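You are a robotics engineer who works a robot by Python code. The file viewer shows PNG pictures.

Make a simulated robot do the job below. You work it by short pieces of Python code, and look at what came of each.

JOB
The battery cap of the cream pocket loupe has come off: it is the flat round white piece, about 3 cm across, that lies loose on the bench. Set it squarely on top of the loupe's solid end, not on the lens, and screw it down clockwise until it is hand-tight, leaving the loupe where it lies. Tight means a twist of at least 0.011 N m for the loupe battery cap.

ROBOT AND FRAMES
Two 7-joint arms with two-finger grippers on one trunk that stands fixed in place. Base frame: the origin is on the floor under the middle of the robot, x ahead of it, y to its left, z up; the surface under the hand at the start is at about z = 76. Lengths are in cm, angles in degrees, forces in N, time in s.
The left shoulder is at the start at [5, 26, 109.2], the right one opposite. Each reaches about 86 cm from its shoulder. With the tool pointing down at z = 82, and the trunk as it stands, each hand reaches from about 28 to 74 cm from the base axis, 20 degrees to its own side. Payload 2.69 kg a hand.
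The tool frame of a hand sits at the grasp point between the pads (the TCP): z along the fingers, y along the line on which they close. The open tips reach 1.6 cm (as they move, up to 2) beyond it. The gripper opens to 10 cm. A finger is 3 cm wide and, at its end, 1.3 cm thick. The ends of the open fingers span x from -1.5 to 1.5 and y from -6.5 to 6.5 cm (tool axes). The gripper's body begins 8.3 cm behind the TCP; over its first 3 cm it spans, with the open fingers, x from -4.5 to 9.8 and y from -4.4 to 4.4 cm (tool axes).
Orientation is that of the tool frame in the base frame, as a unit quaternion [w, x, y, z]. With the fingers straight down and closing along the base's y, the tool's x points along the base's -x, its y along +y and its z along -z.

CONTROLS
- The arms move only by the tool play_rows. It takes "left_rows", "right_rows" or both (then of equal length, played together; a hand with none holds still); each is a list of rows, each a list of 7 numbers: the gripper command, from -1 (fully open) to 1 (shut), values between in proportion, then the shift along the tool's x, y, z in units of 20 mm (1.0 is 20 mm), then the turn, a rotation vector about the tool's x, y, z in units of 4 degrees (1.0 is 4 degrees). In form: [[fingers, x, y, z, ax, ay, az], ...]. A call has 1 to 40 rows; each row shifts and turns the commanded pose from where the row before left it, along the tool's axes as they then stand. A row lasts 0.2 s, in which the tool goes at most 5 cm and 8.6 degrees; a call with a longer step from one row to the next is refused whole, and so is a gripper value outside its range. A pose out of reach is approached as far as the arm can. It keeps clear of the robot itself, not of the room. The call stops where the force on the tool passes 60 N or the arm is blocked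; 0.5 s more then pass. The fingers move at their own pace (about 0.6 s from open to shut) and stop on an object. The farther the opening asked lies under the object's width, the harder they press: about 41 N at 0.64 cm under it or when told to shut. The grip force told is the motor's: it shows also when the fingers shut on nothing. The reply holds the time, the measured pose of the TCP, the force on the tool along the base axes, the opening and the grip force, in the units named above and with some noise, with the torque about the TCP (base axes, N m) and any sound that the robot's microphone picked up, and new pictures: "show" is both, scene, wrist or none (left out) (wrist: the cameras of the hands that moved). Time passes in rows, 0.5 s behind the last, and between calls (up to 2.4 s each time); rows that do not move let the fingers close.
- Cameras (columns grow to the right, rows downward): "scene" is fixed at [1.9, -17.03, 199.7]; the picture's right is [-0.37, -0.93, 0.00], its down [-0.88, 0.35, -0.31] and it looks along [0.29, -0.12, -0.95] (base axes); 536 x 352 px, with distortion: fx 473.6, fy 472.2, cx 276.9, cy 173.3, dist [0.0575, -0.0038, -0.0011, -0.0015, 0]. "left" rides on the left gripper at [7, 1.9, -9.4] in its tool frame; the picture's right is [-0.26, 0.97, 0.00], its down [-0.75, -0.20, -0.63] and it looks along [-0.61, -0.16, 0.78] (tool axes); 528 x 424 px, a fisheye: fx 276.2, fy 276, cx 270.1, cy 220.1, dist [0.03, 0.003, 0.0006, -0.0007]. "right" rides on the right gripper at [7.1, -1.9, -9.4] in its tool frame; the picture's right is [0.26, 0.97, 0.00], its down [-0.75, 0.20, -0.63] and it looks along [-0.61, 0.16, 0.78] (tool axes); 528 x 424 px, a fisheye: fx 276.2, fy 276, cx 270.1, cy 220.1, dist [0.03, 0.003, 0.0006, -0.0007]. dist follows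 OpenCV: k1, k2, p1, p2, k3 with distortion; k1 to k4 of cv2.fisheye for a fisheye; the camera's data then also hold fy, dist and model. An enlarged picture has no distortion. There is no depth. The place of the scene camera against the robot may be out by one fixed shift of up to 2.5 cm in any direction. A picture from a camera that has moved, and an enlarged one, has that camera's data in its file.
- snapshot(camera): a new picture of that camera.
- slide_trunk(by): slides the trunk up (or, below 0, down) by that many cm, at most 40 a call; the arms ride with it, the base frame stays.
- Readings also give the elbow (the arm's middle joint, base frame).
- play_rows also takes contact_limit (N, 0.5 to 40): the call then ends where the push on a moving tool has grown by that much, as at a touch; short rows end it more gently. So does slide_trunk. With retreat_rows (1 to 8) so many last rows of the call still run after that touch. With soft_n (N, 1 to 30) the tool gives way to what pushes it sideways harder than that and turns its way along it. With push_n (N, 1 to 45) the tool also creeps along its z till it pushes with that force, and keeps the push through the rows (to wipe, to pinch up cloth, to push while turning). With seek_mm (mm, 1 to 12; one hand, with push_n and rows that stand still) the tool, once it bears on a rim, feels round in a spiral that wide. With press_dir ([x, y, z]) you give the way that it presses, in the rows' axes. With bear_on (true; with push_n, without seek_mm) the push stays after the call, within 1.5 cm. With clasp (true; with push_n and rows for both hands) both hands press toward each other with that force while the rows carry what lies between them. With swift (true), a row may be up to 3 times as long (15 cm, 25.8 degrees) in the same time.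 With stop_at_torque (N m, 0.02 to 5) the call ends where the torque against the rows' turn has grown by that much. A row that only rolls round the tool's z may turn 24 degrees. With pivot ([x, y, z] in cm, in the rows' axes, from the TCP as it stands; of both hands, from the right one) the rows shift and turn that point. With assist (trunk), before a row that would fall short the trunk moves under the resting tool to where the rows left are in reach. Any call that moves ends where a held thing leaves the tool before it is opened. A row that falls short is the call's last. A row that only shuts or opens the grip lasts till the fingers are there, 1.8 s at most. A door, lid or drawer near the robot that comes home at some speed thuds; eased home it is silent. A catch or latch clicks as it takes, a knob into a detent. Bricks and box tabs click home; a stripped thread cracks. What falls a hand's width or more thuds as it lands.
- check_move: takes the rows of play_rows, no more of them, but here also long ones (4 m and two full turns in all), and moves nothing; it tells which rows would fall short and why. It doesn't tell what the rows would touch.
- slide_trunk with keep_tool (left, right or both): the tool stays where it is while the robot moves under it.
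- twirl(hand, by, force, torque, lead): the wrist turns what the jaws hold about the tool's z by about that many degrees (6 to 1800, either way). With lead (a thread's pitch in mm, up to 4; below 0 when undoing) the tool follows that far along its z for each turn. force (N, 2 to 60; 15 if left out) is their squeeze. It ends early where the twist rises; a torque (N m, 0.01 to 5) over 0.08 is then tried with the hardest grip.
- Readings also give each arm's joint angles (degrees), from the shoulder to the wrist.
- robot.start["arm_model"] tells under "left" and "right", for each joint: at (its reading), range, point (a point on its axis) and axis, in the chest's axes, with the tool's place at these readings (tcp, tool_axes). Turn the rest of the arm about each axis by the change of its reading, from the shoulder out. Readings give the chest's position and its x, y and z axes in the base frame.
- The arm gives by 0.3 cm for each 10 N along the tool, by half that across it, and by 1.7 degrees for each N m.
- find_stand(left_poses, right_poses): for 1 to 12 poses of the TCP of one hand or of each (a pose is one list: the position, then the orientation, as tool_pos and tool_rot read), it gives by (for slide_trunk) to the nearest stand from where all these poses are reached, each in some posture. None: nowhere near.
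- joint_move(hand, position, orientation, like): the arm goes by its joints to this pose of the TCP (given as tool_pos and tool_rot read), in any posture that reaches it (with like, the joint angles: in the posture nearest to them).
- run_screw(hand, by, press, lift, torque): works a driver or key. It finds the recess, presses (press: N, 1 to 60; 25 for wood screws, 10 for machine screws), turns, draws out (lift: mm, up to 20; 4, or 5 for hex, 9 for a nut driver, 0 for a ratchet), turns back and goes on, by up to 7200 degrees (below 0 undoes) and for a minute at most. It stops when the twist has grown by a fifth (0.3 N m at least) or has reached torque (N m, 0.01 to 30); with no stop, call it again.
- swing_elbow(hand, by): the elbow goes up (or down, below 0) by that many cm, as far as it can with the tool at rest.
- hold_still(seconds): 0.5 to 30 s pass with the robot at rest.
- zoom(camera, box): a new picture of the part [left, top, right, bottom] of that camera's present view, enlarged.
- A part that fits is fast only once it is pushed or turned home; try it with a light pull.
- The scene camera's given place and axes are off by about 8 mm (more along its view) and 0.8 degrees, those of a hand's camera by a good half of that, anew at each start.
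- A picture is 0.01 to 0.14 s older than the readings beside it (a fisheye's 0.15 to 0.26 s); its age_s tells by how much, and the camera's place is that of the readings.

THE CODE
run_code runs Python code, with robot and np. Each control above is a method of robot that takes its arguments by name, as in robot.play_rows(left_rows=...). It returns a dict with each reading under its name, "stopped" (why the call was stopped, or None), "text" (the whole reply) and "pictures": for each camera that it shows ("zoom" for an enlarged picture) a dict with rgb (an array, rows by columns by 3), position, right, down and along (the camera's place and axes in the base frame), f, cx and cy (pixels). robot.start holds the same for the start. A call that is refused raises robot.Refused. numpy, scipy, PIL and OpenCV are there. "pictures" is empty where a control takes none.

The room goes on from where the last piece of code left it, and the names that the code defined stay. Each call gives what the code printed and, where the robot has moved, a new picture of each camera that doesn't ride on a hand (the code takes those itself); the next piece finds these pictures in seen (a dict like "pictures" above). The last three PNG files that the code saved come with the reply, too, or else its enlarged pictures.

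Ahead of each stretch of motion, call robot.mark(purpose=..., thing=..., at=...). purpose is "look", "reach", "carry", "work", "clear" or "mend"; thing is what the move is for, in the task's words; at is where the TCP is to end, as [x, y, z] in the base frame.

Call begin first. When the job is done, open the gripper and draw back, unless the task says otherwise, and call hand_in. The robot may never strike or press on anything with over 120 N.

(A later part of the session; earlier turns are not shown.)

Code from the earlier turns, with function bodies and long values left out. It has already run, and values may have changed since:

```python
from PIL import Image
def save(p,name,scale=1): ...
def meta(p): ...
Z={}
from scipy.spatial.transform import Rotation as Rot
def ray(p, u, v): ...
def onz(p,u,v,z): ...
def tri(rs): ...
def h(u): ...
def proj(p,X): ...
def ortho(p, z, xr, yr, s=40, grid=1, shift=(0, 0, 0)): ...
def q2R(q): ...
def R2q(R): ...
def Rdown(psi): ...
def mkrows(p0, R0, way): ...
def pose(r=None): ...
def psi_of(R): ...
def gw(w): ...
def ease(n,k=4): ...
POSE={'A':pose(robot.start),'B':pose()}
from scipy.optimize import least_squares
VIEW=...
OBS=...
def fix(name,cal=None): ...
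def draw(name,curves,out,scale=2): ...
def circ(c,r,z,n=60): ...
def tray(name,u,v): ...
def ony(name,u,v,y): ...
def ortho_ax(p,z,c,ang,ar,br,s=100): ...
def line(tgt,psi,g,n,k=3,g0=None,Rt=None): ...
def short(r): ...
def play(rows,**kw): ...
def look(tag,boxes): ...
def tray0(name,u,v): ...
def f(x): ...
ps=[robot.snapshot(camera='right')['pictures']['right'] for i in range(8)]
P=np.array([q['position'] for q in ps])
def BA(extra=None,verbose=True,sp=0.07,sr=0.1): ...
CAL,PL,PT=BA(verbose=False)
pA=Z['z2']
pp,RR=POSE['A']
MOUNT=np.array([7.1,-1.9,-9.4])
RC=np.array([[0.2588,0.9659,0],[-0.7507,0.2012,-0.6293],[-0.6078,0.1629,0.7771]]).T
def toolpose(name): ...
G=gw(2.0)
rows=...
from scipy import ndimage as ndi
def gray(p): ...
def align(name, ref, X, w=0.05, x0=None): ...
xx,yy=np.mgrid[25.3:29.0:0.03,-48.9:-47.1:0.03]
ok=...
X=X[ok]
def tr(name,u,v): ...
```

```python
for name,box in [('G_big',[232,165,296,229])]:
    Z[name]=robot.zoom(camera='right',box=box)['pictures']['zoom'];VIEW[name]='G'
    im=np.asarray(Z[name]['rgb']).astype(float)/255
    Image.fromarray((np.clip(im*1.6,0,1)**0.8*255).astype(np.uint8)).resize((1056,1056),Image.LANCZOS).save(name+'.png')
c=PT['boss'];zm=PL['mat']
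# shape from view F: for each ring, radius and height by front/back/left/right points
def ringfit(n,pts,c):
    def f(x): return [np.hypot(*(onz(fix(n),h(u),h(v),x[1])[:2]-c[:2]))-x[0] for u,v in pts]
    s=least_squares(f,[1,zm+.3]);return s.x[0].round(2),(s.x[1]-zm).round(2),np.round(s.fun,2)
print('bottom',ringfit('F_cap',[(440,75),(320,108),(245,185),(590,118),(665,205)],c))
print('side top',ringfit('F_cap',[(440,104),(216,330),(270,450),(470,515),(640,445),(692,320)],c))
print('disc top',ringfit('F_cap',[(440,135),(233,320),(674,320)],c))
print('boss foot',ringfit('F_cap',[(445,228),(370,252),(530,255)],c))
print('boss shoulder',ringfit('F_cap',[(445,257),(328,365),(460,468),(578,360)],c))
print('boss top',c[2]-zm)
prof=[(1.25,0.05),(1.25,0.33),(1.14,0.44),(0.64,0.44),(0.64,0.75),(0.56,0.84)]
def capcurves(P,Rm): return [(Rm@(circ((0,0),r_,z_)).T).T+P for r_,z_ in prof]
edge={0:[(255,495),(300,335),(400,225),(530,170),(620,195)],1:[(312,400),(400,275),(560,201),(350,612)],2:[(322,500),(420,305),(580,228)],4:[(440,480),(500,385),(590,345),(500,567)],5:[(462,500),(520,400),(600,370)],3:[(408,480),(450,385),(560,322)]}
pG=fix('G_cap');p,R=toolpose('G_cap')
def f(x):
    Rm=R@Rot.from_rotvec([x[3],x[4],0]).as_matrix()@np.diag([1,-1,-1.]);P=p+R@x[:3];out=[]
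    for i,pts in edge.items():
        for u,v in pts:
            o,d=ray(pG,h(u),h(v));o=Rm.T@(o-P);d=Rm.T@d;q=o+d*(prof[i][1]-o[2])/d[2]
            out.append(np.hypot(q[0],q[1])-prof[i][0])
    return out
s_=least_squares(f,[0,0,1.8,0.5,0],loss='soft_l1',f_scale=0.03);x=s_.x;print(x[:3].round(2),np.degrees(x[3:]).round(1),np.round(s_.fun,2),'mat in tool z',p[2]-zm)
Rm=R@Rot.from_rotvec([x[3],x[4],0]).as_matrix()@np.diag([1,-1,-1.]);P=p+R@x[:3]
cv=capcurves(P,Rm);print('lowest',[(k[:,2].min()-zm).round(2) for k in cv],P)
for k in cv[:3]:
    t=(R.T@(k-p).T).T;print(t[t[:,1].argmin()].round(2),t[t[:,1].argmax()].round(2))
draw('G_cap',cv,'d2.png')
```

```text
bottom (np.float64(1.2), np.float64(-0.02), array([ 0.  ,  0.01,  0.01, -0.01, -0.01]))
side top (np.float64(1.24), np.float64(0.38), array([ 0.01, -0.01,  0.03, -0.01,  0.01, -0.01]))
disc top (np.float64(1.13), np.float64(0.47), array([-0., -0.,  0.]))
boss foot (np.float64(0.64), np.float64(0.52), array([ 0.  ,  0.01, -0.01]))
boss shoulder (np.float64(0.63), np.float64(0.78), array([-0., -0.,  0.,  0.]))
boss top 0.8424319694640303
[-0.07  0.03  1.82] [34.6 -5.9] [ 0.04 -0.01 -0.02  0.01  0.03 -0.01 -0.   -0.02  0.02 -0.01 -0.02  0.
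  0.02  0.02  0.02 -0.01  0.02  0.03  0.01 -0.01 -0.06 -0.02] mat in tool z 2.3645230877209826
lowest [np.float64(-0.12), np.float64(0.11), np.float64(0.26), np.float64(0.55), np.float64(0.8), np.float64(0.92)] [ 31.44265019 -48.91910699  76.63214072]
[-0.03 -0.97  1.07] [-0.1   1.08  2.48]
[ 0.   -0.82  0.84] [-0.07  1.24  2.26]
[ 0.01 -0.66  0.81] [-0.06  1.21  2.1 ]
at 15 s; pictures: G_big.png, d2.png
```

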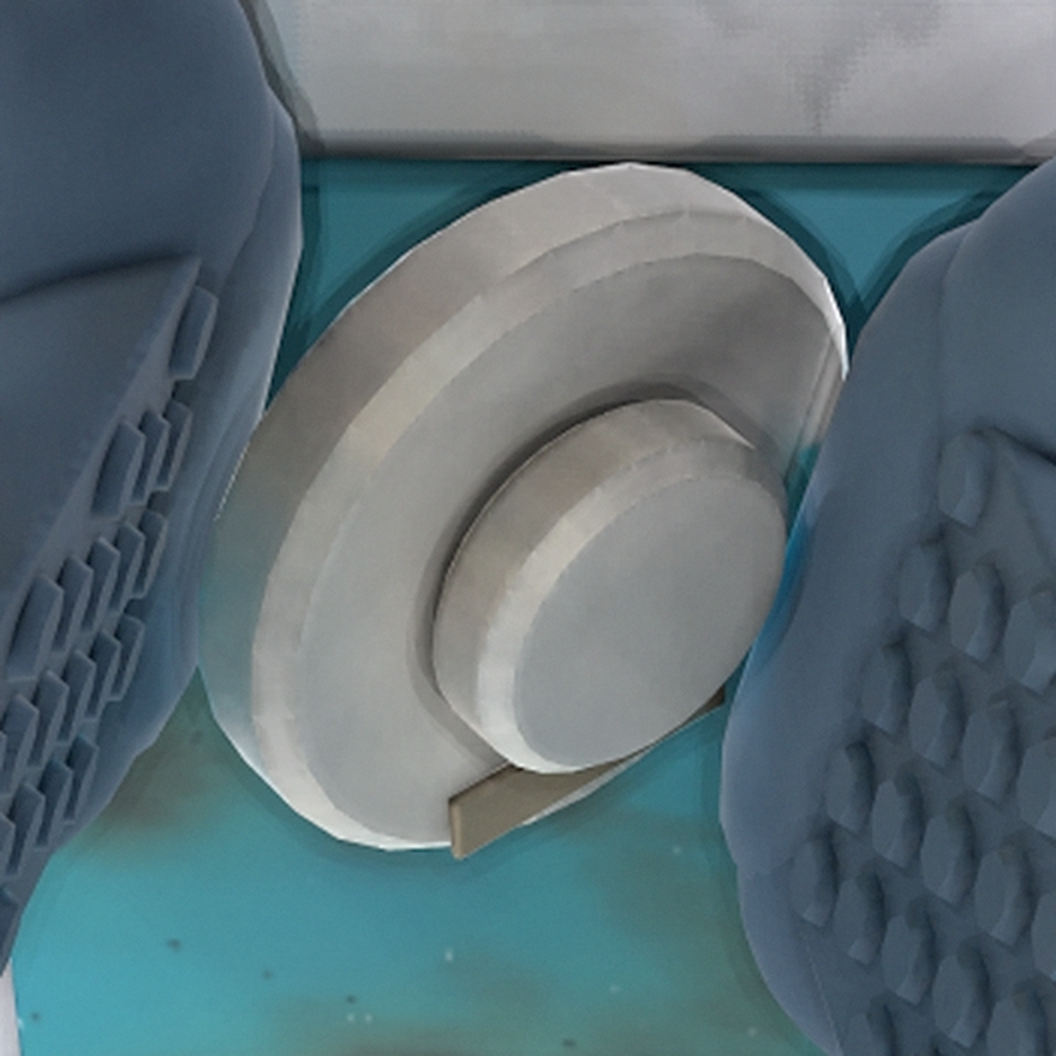

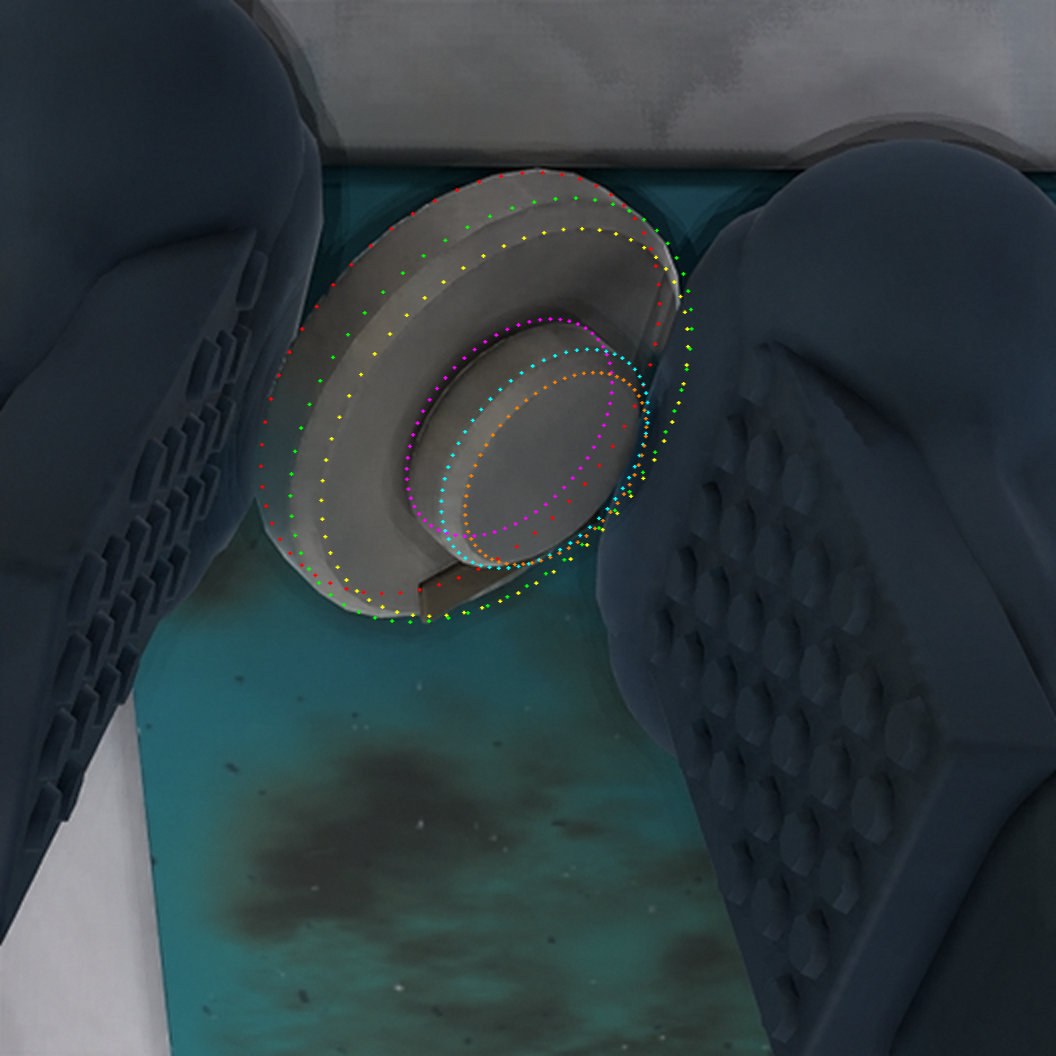

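```python
robot.mark(purpose='mend',thing='loupe battery cap',at=[31.5,-48.9,78.4])
r=play([[gw(2.3),0,0,0,0,0,0],[gw(2.75),0,0,0,0,0,0],[gw(3.2),0,0,0,0,0,0]])
look('H',{'cap':[215,155,325,265]})
e,c=align('H_cap','F_cap',X);CAL['v']['H']=e;print(e.round(2),c,toolpose('H_cap')[0].round(2))
```

```text
{'stopped': None, 'clock': 16.7, 'right_tool_pos': [31.47, -48.95, 78.46], 'right_tool_rot': [0.005, 0.985, -0.174, -0.001], 'right_force': [0.0, -0.7, -0.3], 'right_mean force': [0.17, 0.53, -0.43], 'right_ft_torque': [-0.02, 0.0, 0.01], 'right_gripper_width': 3.17, 'right_finger_force': 0.0, 'right_joint angles': [18.6, 99.7, -44.8, 118.7, 85.3, -63.4, -135.3], 'right_elbow': [4.85, -58.72, 113.85], "right joints allow a turn about the tool's z of": [300.0, -30.0]}
["right joints allow a turn about the tool's z of: [300.0, -30.0]"]
[-0.14 -0.03 -0.28 -0.01  0.   -0.03] 0.013158816005169233 [ 31.53 -48.86  78.43]
at 17 s; pictures: scene, H_cap.png
```

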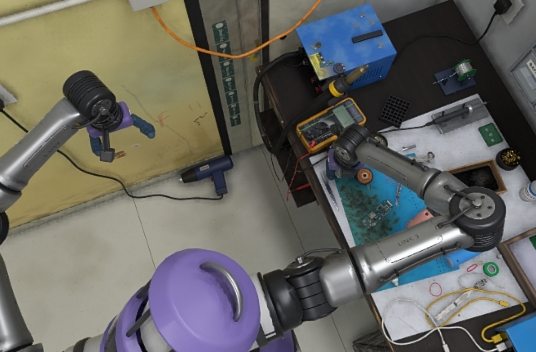

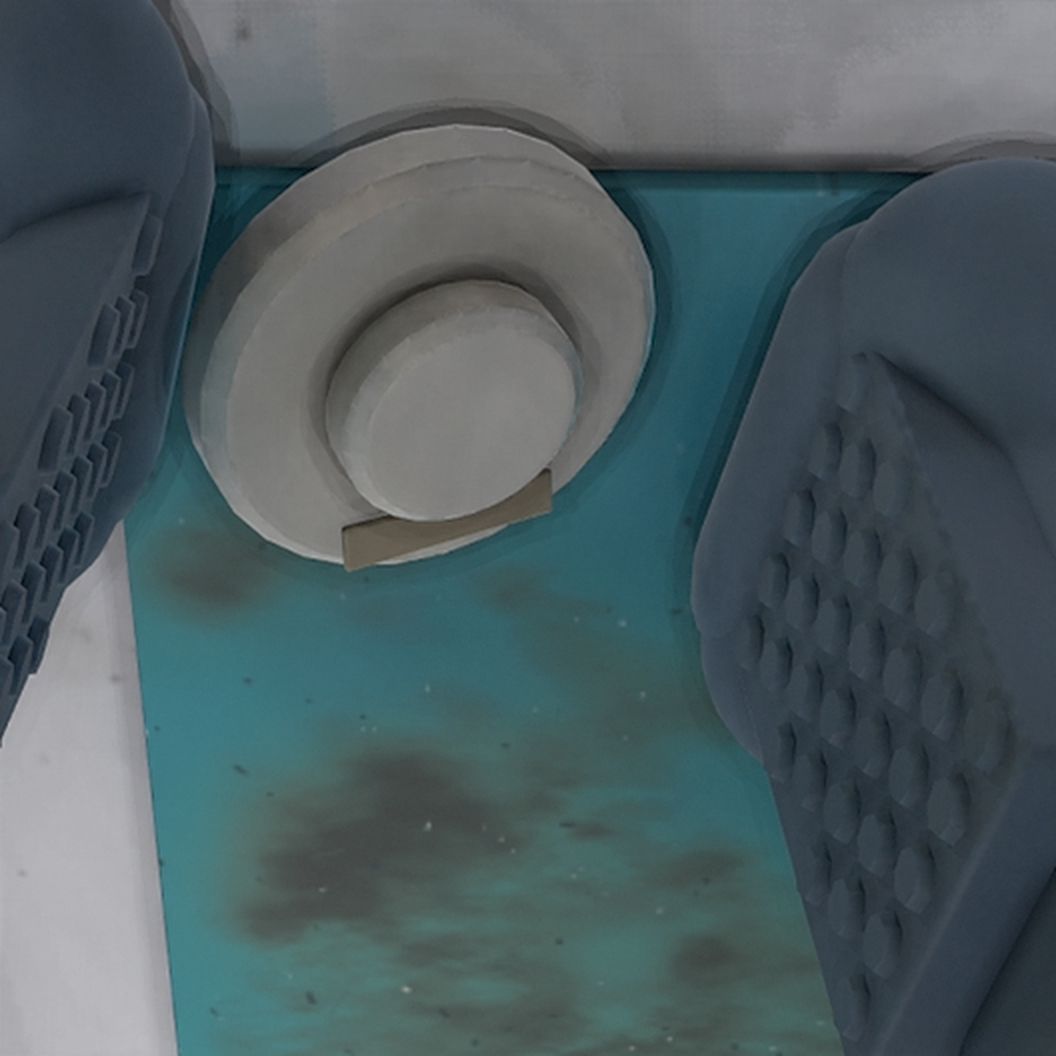

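```python
look('I',{'cap':[215,155,325,265]})
e,c=align('I_cap','F_cap',X);CAL['v']['I']=e;print(e.round(2),c,toolpose('I_cap')[0].round(2),Z['I_cap']['age_s'])
```

```text
[-0.14 -0.03 -0.28 -0.01  0.   -0.02] 0.012907225272289739 [ 31.53 -48.86  78.43] 0.212
at 17 s; pictures: I_cap.png
```

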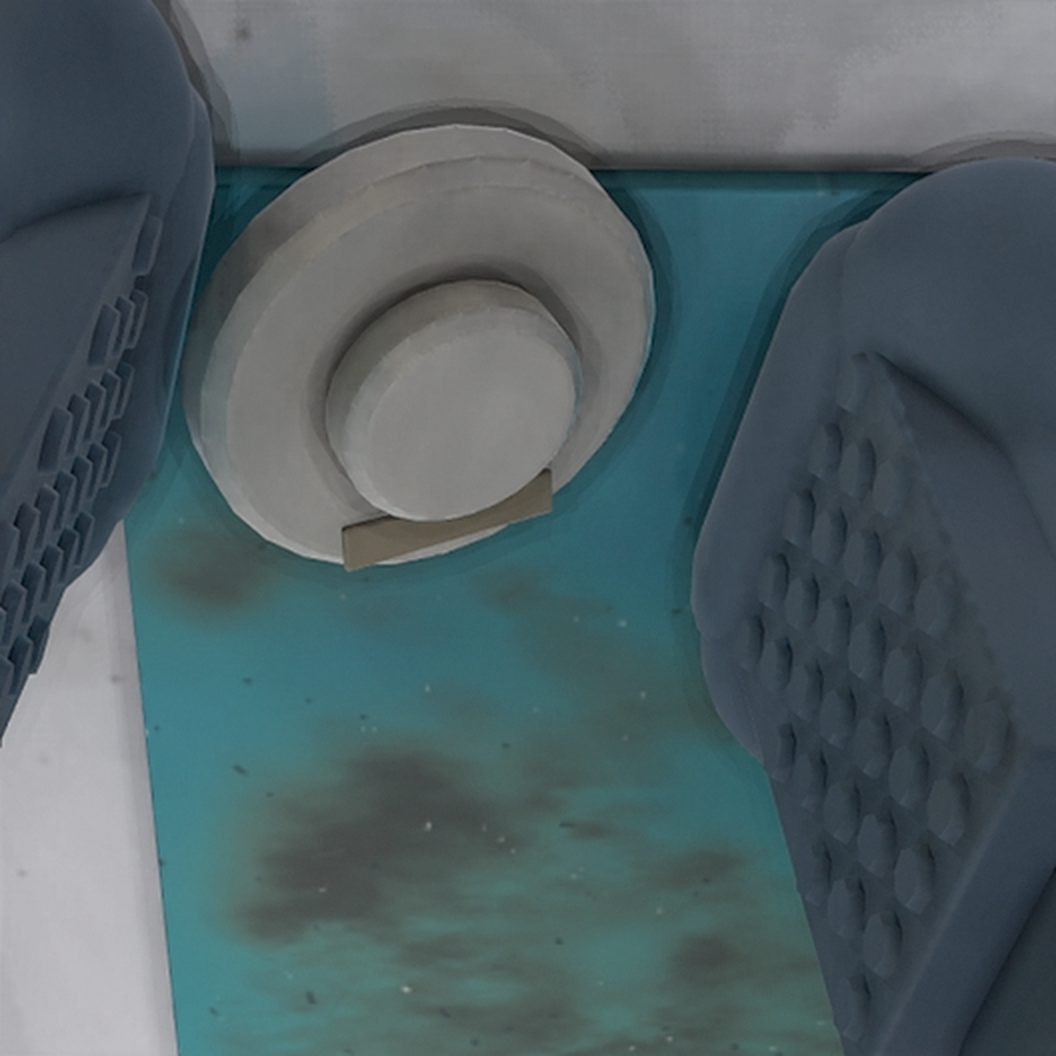

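```python
prof=[(1.23,0.02),(1.25,0.36),(1.13,0.47),(0.64,0.47),(0.64,0.77),(0.56,0.85)]
def capfit(n,edge,x0=(0,0,2,0,0),onmat=None):
    pG=fix(n);p,R=toolpose(n)
    def PR(x): return p+R@x[:3],R@Rot.from_rotvec([x[3],x[4],0]).as_matrix()@np.diag([1,-1,-1.])
    def f(x):
        P,Rm=PR(x);out=[]
        for i,pts in edge.items():
            for u,v in pts:
                o,d=ray(pG,h(u),h(v));o=Rm.T@(o-P);d=Rm.T@d;q=o+d*(prof[i][1]-o[2])/d[2]
                out.append(np.hypot(q[0],q[1])-prof[i][0])
        if onmat is not None: out.append(capcurves(P,Rm)[0][:,2].min()-onmat-0.02)
        return out
    s_=least_squares(f,x0,loss='soft_l1',f_scale=0.03);x=s_.x
    print(n,'in tool',x[:3].round(2),np.degrees(x[3:]).round(1),'rms',np.std(s_.fun).round(3),'base',PR(x)[0].round(2))
    cv=capcurves(*PR(x))
    for k in cv[:2]:
        t=(R.T@(k-p).T).T;print(t[t[:,1].argmin()].round(2),t[t[:,1].argmax()].round(2))
    return x,cv
x,cv=capfit('I_cap',{0:[(186,410),(210,290),(300,180),(460,126),(560,150)],1:[(215,370),(330,205),(480,157),(655,290),(600,450),(380,565),(260,540)],2:[(227,420),(300,260),(480,185)],3:[(327,410),(380,315),(480,280)],4:[(450,520),(582,385),(360,400)],5:[(372,440),(430,350),(500,327)]},(0,0,2,0.3,0),zm)
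draw('I_cap',cv,'d2.png')
print('mat in tool z',toolpose('I_cap')[0][2]-zm)
for n,q in [('I_cap',(205,260)),('I_cap',(165,440)),('F_cap',(195,220)),('F_cap',(150,430))]:
    o,d=tr(n,*q);print(n,[(o+d*(zz-o[2])/d[2]).round(2) for zz in (1.5,2.0)])
```

```text
I_cap in tool [ 0.15 -0.32  1.86] [24.3 -2.5] rms 0.023 base [ 31.77 -48.63  76.57]
[ 0.16 -1.43  1.33] [0.14 0.81 2.34]
[ 0.18 -1.31  1.01] [0.16 0.97 2.04]
mat in tool z 2.342908363550819
I_cap [array([ 0.54, -1.41,  1.5 ]), array([ 0.23, -1.4 ,  2.  ])]
I_cap [array([-0.57, -1.42,  1.5 ]), array([-0.92, -1.41,  2.  ])]
F_cap [array([ 0.75, -1.51,  1.5 ]), array([ 0.45, -1.5 ,  2.  ])]
F_cap [array([-0.52, -1.51,  1.5 ]), array([-0.88, -1.51,  2.  ])]
at 17 s; pictures: d2.png
```

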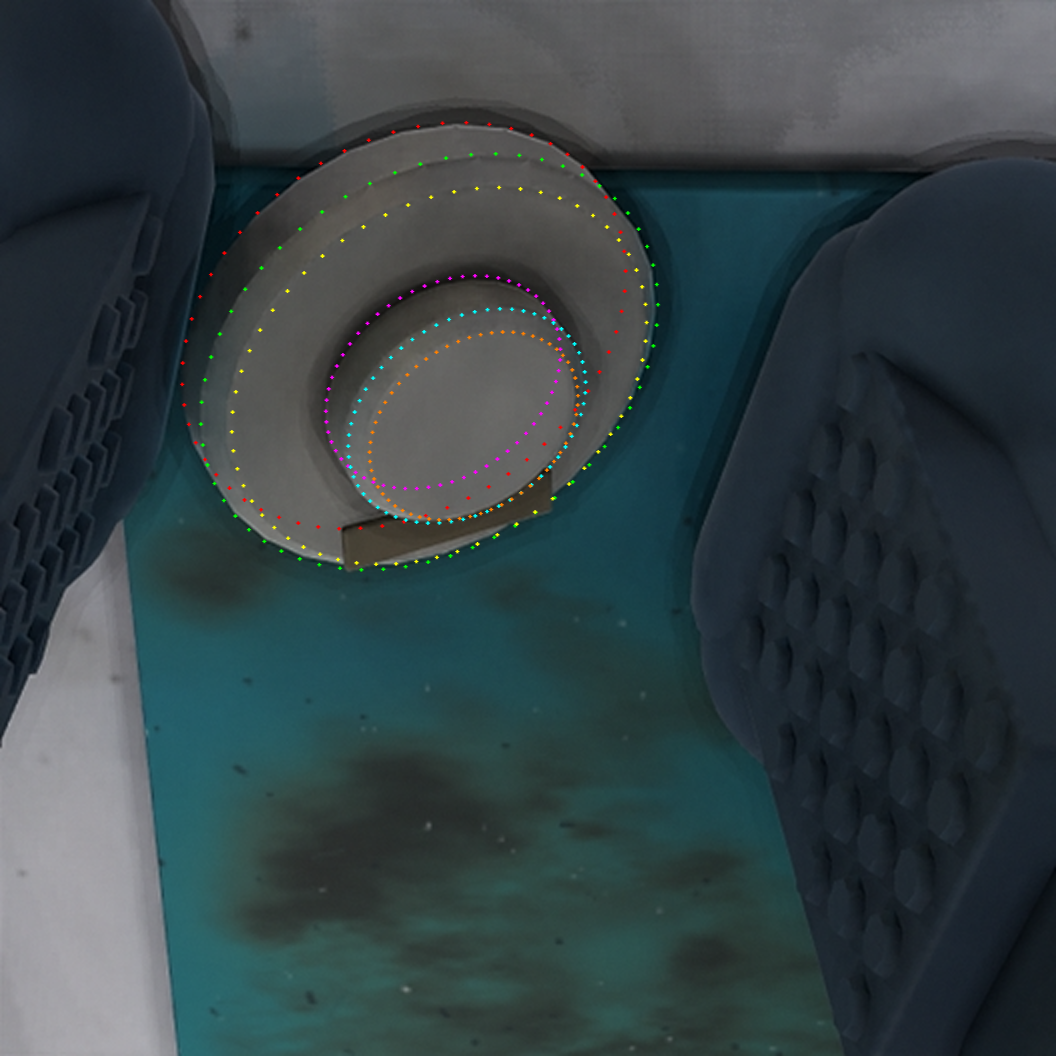

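```python
r=play([[gw(3.6),0.03,-0.09,0,0,0,0],[gw(3.6),0.02,-0.09,0,0,0,0]])
r=play([[gw(3.6),0,0,0,0,0,0]]*3,push_n=8,bear_on=True)
look('J',{'cap':[215,155,325,265]})
e,c=align('J_cap','F_cap',X);CAL['v']['J']=e;print(e.round(2),c,toolpose('J_cap')[0].round(2))
```

```text
{'stopped': None, 'clock': 17.4, 'right_tool_pos': [31.78, -48.7, 78.55], 'right_tool_rot': [0.002, 0.985, -0.175, -0.001], 'right_force': [-1.3, -0.9, 2.5], 'right_ft_torque': [-0.15, 0.06, -0.03], 'right_gripper_width': 3.6, 'right_finger_force': 0.5, 'right_joint angles': [18.6, 99.3, -44.7, 118.6, 85.2, -63.5, -135.1], 'right_elbow': [4.96, -58.86, 113.46], "right joints allow a turn about the tool's z of": [300.0, -30.0]}
["right joints allow a turn about the tool's z of: [300.0, -30.0]"]
{'stopped': None, 'clock': 18.3, 'right_tool_pos': [31.78, -48.68, 78.51], 'right_tool_rot': [0.004, 0.985, -0.175, -0.001], 'right_force': [-2.1, -1.8, 9.0], 'right_mean force': [-2.12, -2.02, 5.67], 'right_still pressing with': 8, 'right_ft_torque': [-0.23, 0.13, -0.06], 'right_gripper_width': 3.6, 'right_finger_force': 1.0, 'right_joint angles': [18.6, 99.0, -44.6, 118.6, 84.8, -63.7, -134.8], 'right_elbow': [5.04, -58.6, 113.42], "right joints allow a turn about the tool's z of": [300.0, -30.0]}
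["right joints allow a turn about the tool's z of: [300.0, -30.0]"]
[ 0. -0. -0. -0. -0. -0.] 0.04424719735895436 [ 31.8  -48.67  78.51]
at 18 s; pictures: scene, J_cap.png
```

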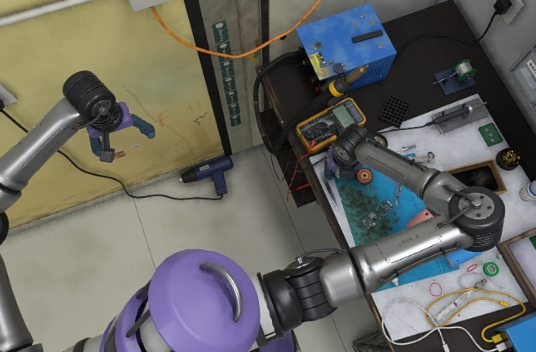

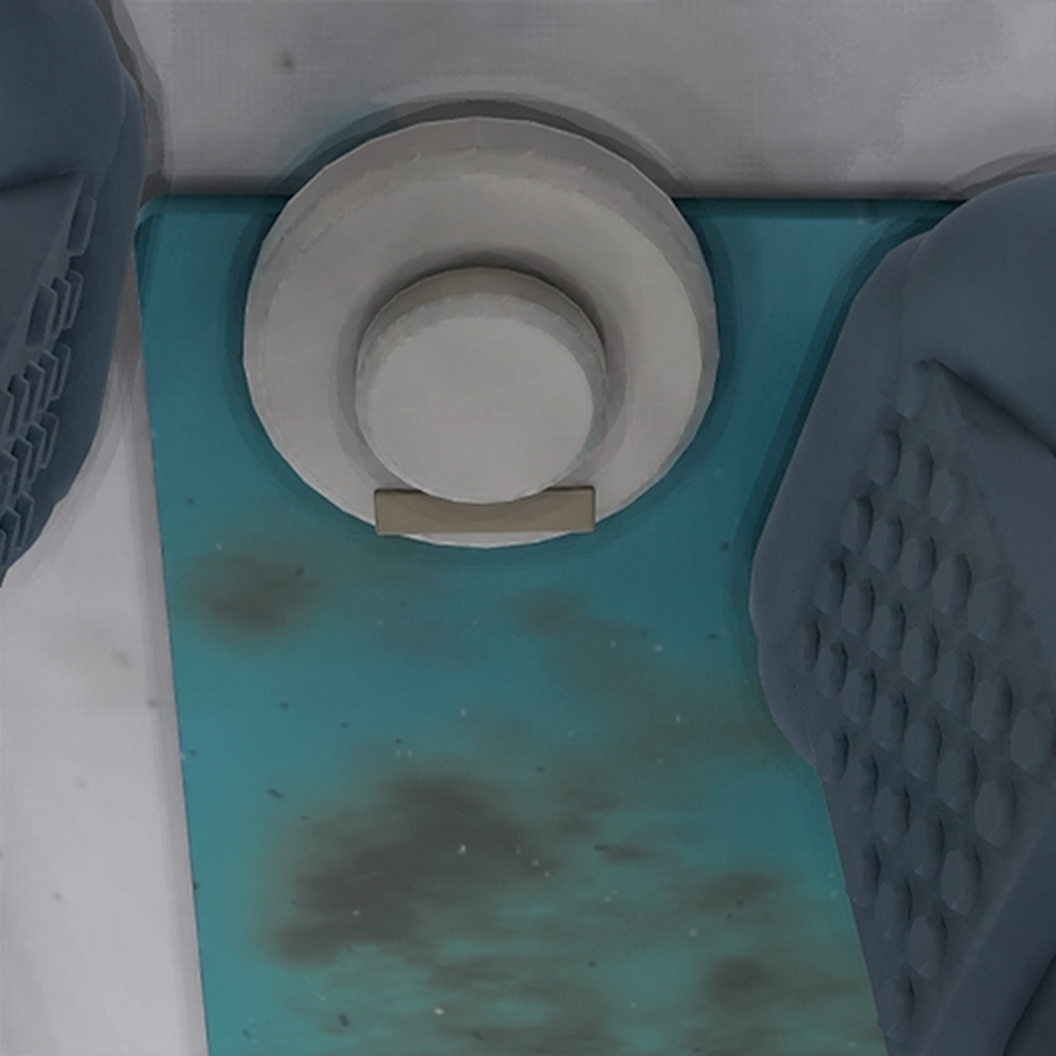

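```python
def align(name,ref,X,w=0.05,rng=0.36):
    pr=fix(ref);uv=proj(pr,X);Ir=ndi.map_coordinates(gray(pr),uv[:,::-1].T,order=1)
    cal={'hand':CAL['hand'],'S':CAL['S'],'v':{}};v=VIEW[name]
    I=gray(Z[name])
    def res(x):
        cal['v'][v]=x-1;uv=proj(fix(name,cal),X)
        return np.r_[(ndi.map_coordinates(I,uv[:,::-1].T,order=1,mode='nearest')-Ir)/0.05,(x[3:]-1)/w]
    cand=[(np.sum(res(1+np.array([a,b,0,0,0,0]))**2),a,b) for a in np.arange(-rng,rng+.01,.03) for b in np.arange(-rng,rng+.01,.03)]
    _,a,b=min(cand)
    s=least_squares(res,1+np.array([a,b,0,0,0,0.]),diff_step=1e-3,x_scale=[.01,.01,.01,.05,.05,.05],loss='soft_l1')
    return s.x-1,s.cost/len(X)
for n in ('D_cap','E_cap','G_cap','I_cap','J_cap'):
    e,c=align(n,'F_cap',X);CAL['v'][VIEW[n]]=e;print(n,e.round(2),round(c,3),toolpose(n)[0].round(2))
x,cv=capfit('J_cap',{0:[(480,117),(350,150),(280,210),(620,160),(690,220)],1:[(244,350),(719,350),(300,480),(490,548),(660,490),(480,150)],2:[(262,350),(700,350),(480,177)],3:[(480,267),(400,295),(570,298)],4:[(357,400),(607,390),(485,503)],5:[(370,405),(592,405),(480,315)]},(0,0,2,0.,0),zm)
for q in [(135,250),(100,420)]:
    o,d=tr('J_cap',*q);print([(o+d*(zz-o[2])/d[2]).round(2) for zz in (1.5,2.0)])
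for q in [(82,172),(927,361)]:
    o,d=tr('J_cap',*q);print((o+d*(1.0-o[0])/d[0]).round(2))
print('mat edges',[onz(fix('J_cap'),h(u),h(v),zm).round(2) for u,v in [(140,260),(208,1040),(180,210),(940,215)]])
p,R=toolpose('J_cap');print(R.round(3))
```

```text
D_cap [-0.13 -0.02 -0.03 -0.12 -0.02  0.09] 0.014 [ 31.41 -48.64  78.76]
E_cap [-0.17 -0.06 -0.17 -0.03  0.01  0.11] 0.013 [ 31.5  -48.81  78.9 ]
G_cap [-0.13  0.   -0.24 -0.14 -0.01  0.08] 0.013 [ 31.54 -48.86  78.47]
I_cap [-0.11  0.01 -0.25 -0.11  0.01  0.06] 0.014 [ 31.56 -48.82  78.46]
J_cap [-0.07  0.03 -0.09 -0.    0.    0.06] 0.017 [ 31.72 -48.64  78.42]
J_cap in tool [0.04 0.12 2.31] [-0.3  0.2] rms 0.014 base [ 31.71 -48.79  76.11]
[ 0.04 -1.11  2.3 ] [0.04 1.35 2.29]
[ 0.04 -1.13  1.96] [0.03 1.37 1.95]
[array([ 0.51, -1.74,  1.5 ]), array([ 0.2 , -1.75,  2.  ])]
[array([-0.52, -1.75,  1.5 ]), array([-0.88, -1.76,  2.  ])]
[ 1.   -2.05  1.27]
[1.   2.14 1.29]
mat edges [array([ 32.26, -47.04,  76.08]), array([ 26.25, -46.37,  76.08]), array([ 32.54, -47.3 ,  76.08]), array([ 32.11, -51.22,  76.08])]
[[ 0.939 -0.343 -0.002]
 [-0.343 -0.939 -0.01 ]
 [ 0.002  0.01  -1.   ]]
at 18 s; pictures: none, as the robot has not moved
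```

```python
G=gw(2.15)
r=play([[gw(3.1),0,0,0,0,0,0],[gw(2.65),0,0,0,0,0,0],[G,0,0,0,0,0,0],[G,0,0,0,0,0,0],[G,0,0,0,0,0,0],[G,0,0,0,0,0,0]],push_n=10)
look('K',{'cap':[215,155,325,265]})
e,c=align('K_cap','F_cap',X);CAL['v']['K']=e;print(e.round(2),c,toolpose('K_cap')[0].round(2))
```

```text
{'stopped': None, 'clock': 20.1, 'right_tool_pos': [31.86, -48.46, 78.36], 'right_tool_rot': [0.002, 0.984, -0.176, 0.003], 'right_force': [-1.0, 1.4, 8.3], 'right_mean force': [-1.24, 0.66, 9.04], 'right_ft_torque': [-0.02, 0.03, -0.01], 'right_gripper_width': 2.12, 'right_finger_force': 0.0, 'right_joint angles': [18.5, 99.1, -44.7, 118.8, 84.7, -62.9, -134.6], 'right_elbow': [5.04, -58.6, 113.42], "right joints allow a turn about the tool's z of": [300.0, -30.0]}
["right joints allow a turn about the tool's z of: [300.0, -30.0]"]
[-0.03  0.06 -0.22 -0.4  -0.01  0.18] 0.09433864536041855 [ 31.84 -48.38  78.36]
at 20 s; pictures: scene, K_cap.png
```

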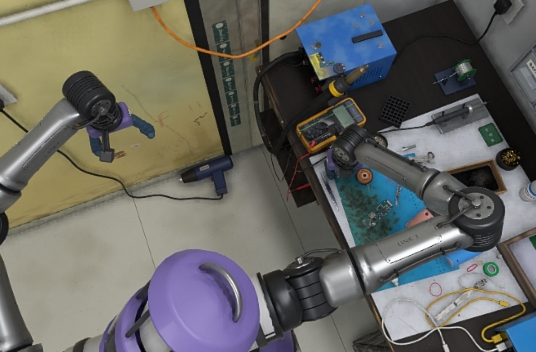

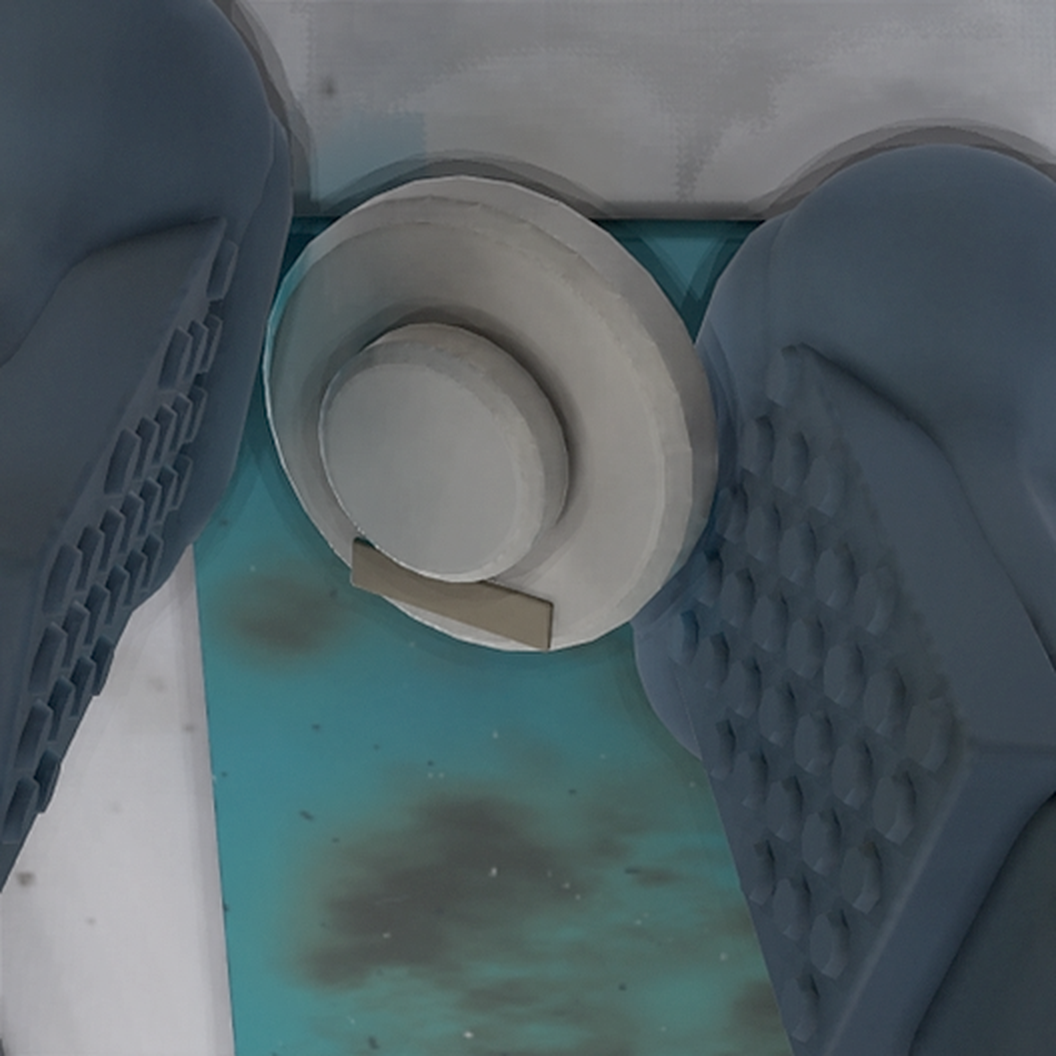

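```python
e,c=align('K_cap','F_cap',X,rng=0.45);print(e.round(2),c)
CAL['v']['K']=np.array([-0.07,0.03,-0.2,0,0,0.])
for name,box in [('K_big',[236,168,298,230])]:
    Z[name]=robot.zoom(camera='right',box=box)['pictures']['zoom'];VIEW[name]='K'
    im=np.asarray(Z[name]['rgb']).astype(float)/255
    Image.fromarray((np.clip(im*1.6,0,1)**0.8*255).astype(np.uint8)).resize((1056,1056),Image.LANCZOS).save(name+'.png')
ed={0:[(480,177),(580,215),(680,320),(718,450),(680,565)],1:[(440,196),(560,245),(660,350),(693,470),(530,651),(263,370),(300,490),(300,260)],2:[(430,222),(600,330),(665,470)],3:[(440,323),(530,370),(568,470)],4:[(480,581),(319,440),(540,470)],5:[(400,364),(500,430),(515,510)]}
x,cv=capfit('K_cap',ed,(0,0,2,-0.5,0),zm)
x,cv=capfit('K_cap',ed,(0,0,2,-0.5,0))
draw('K_cap',cv,'d2.png')
print('mat in tool z',toolpose('K_cap')[0][2]-zm)
for q in [(285,260),(245,420)]:
    o,d=tr('K_cap',*q);print([(o+d*(zz-o[2])/d[2]).round(2) for zz in (1.5,2.0)])
for q in [(223,220),(800,345)]:
    o,d=tr('K_cap',*q);print((o+d*(1.0-o[0])/d[0]).round(2))
```

```text
[-0.03  0.06 -0.22 -0.4  -0.01  0.18] 0.0943386453562313
K_cap in tool [-0.02  0.25  1.67] [-30.6   1. ] rms 0.013 base [ 31.7  -48.63  76.71]
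[-0.02 -0.82  2.27] [-0.03  1.3   1.02]
[-0.02 -1.01  1.99] [-0.03  1.14  0.72]
K_cap in tool [-0.03  0.25  1.68] [-30.6   0.9] rms 0.014 base [ 31.69 -48.63  76.7 ]
[-0.03 -0.82  2.29] [-0.04  1.3   1.04]
[-0.03 -1.01  2.01] [-0.04  1.14  0.73]
mat in tool z 2.2936457247230493
[array([ 0.64, -1.04,  1.5 ]), array([ 0.33, -1.01,  2.  ])]
[array([-0.34, -1.05,  1.5 ]), array([-0.69, -1.02,  2.  ])]
[ 1.   -1.38  1.12]
[1.   1.46 1.17]
at 20 s; pictures: K_big.png, d2.png
```

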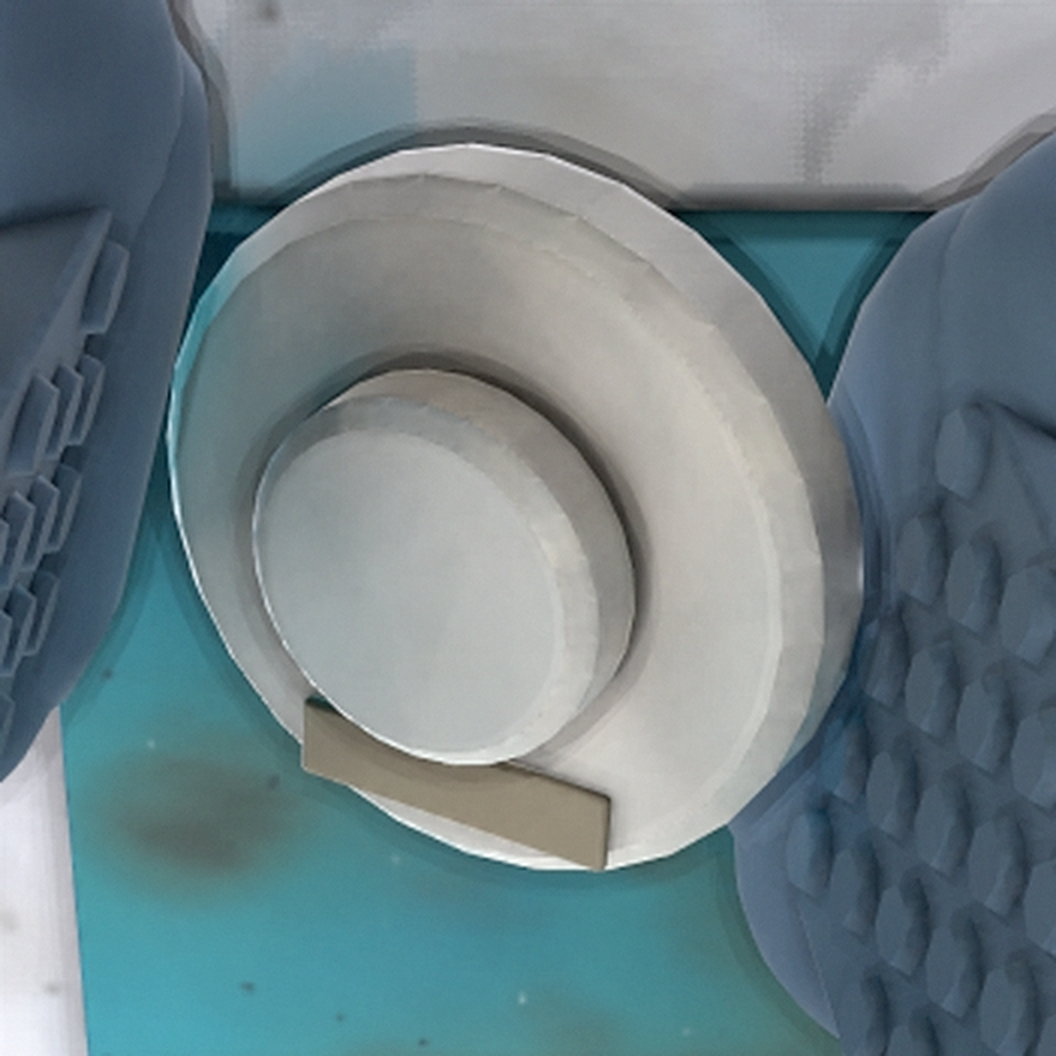

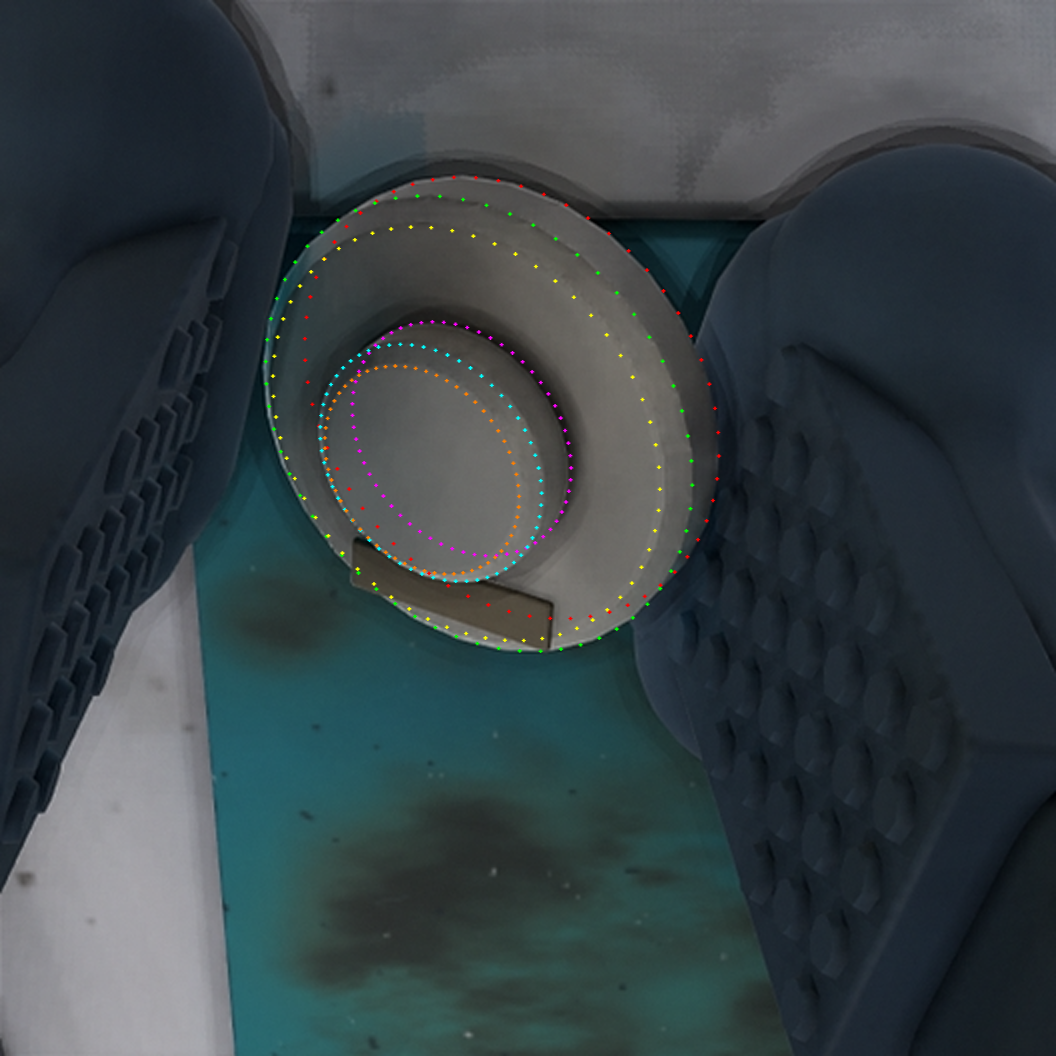

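```python
r=play([[gw(2.7),0,0.08,-0.07,0,0,0],[gw(3.2),0,0.08,-0.03,0,0,0],[gw(3.2),0,0,0,0,0,0],[gw(3.2),0,0,0,0,0,0]])
look('L',{'cap':[215,155,325,265]})
e,c=align('L_cap','F_cap',X);CAL['v']['L']=e;print(e.round(2),c,toolpose('L_cap')[0].round(2))
```

```text
{'stopped': None, 'clock': 21.0, 'right_tool_pos': [31.86, -48.7, 78.49], 'right_tool_rot': [-0.001, 0.985, -0.174, 0.0], 'right_force': [1.5, 4.0, 5.8], 'right_mean force': [1.64, 5.06, 5.88], 'right_ft_torque': [-0.02, 0.03, -0.01], 'right_gripper_width': 3.15, 'right_finger_force': 0.1, 'right_joint angles': [18.6, 99.3, -44.7, 118.5, 85.5, -63.0, -135.4], 'right_elbow': [4.96, -58.92, 113.82], "right joints allow a turn about the tool's z of": [300.0, -30.0]}
["right joints allow a turn about the tool's z of: [300.0, -30.0]"]
[-0.02  0.03 -0.08 -0.06 -0.    0.22] 0.024060943276578418 [ 31.76 -48.55  78.41]
at 21 s; pictures: scene, L_cap.png
```

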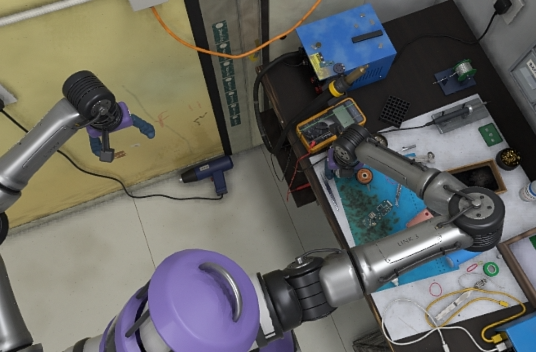

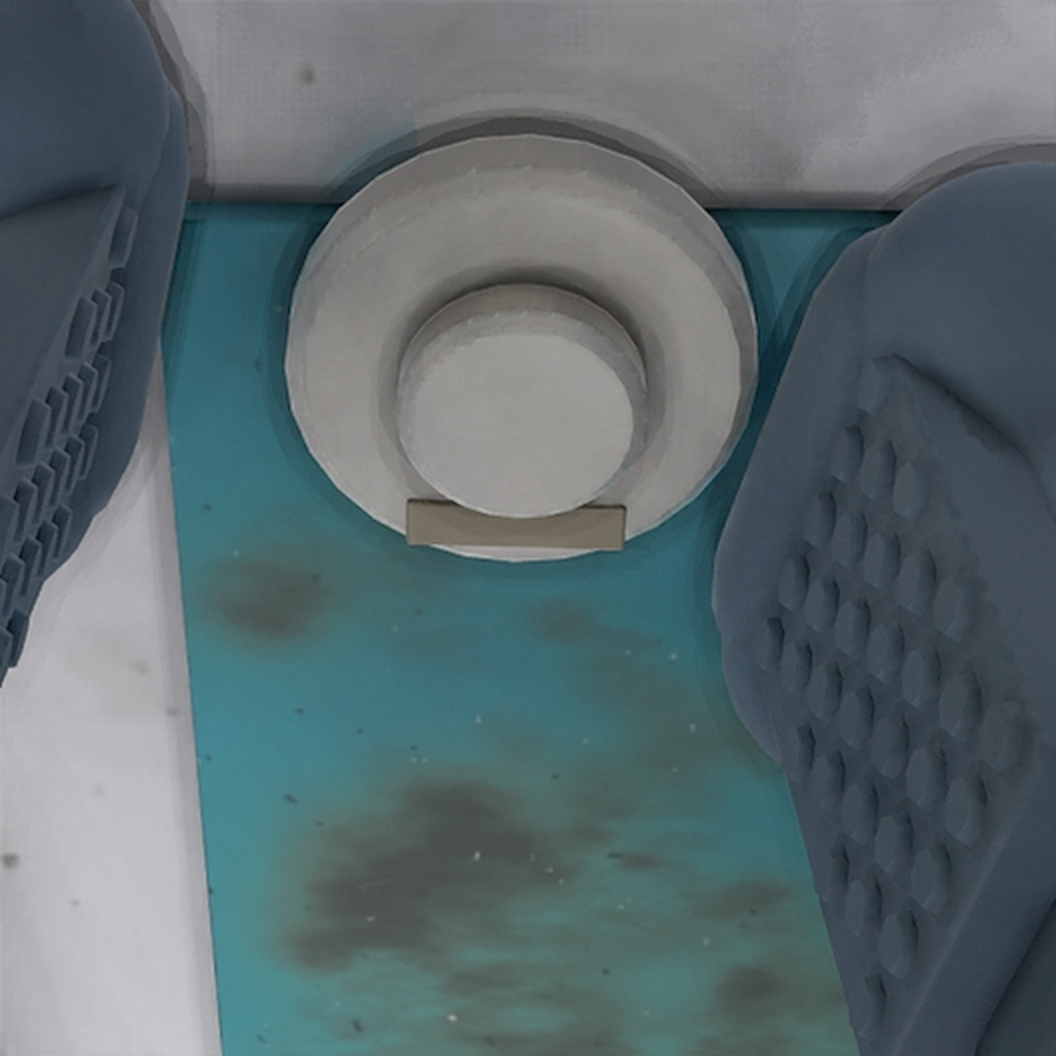

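```python
x,cv=capfit('L_cap',{0:[(525,134),(395,167),(325,227),(665,177),(735,237)],1:[(286,365),(759,365),(340,495),(530,562),(700,503),(525,167)],3:[(525,283),(440,312),(612,313)],4:[(397,415),(648,405),(525,518)],5:[(410,420),(632,420),(520,331)]},(0,0,2,0.,0),zm)
G=gw(2.42)
r=play([[gw(2.8),0,0.02,-0.04,0,0,0],[G,0,0,0,0,0,0],[G,0,0,0,0,0,0],[G,0,0,0,0,0,0]])
look('M',{'cap':[215,155,325,265]})
e,c=align('M_cap','F_cap',X);CAL['v']['M']=e;print(e.round(2),c,toolpose('M_cap')[0].round(2))
```

```text
L_cap in tool [0.01 0.38 2.3 ] [-0.9  0.4] rms 0.015 base [ 31.65 -48.91  76.11]
[ 0.01 -0.85  2.3 ] [0.01 1.61 2.26]
[ 0.01 -0.88  1.96] [0.01 1.62 1.92]
{'stopped': None, 'clock': 22.0, 'right_tool_pos': [31.84, -48.77, 78.46], 'right_tool_rot': [-0.002, 0.985, -0.173, 0.002], 'right_force': [1.1, 4.0, 6.2], 'right_mean force': [-0.15, 2.3, 6.52], 'right_ft_torque': [0.15, -0.07, 0.0], 'right_gripper_width': 2.51, 'right_finger_force': 1.3, 'right_joint angles': [18.6, 99.6, -44.8, 118.6, 85.5, -62.6, -135.5], 'right_elbow': [5.14, -58.96, 113.62], "right joints allow a turn about the tool's z of": [300.0, -30.0]}
["right joints allow a turn about the tool's z of: [300.0, -30.0]"]
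[-0.19  0.07 -0.26 -0.08  0.    0.16] 0.01975767299530922 [ 31.75 -48.6   78.45]
at 22 s; pictures: scene, M_cap.png
```

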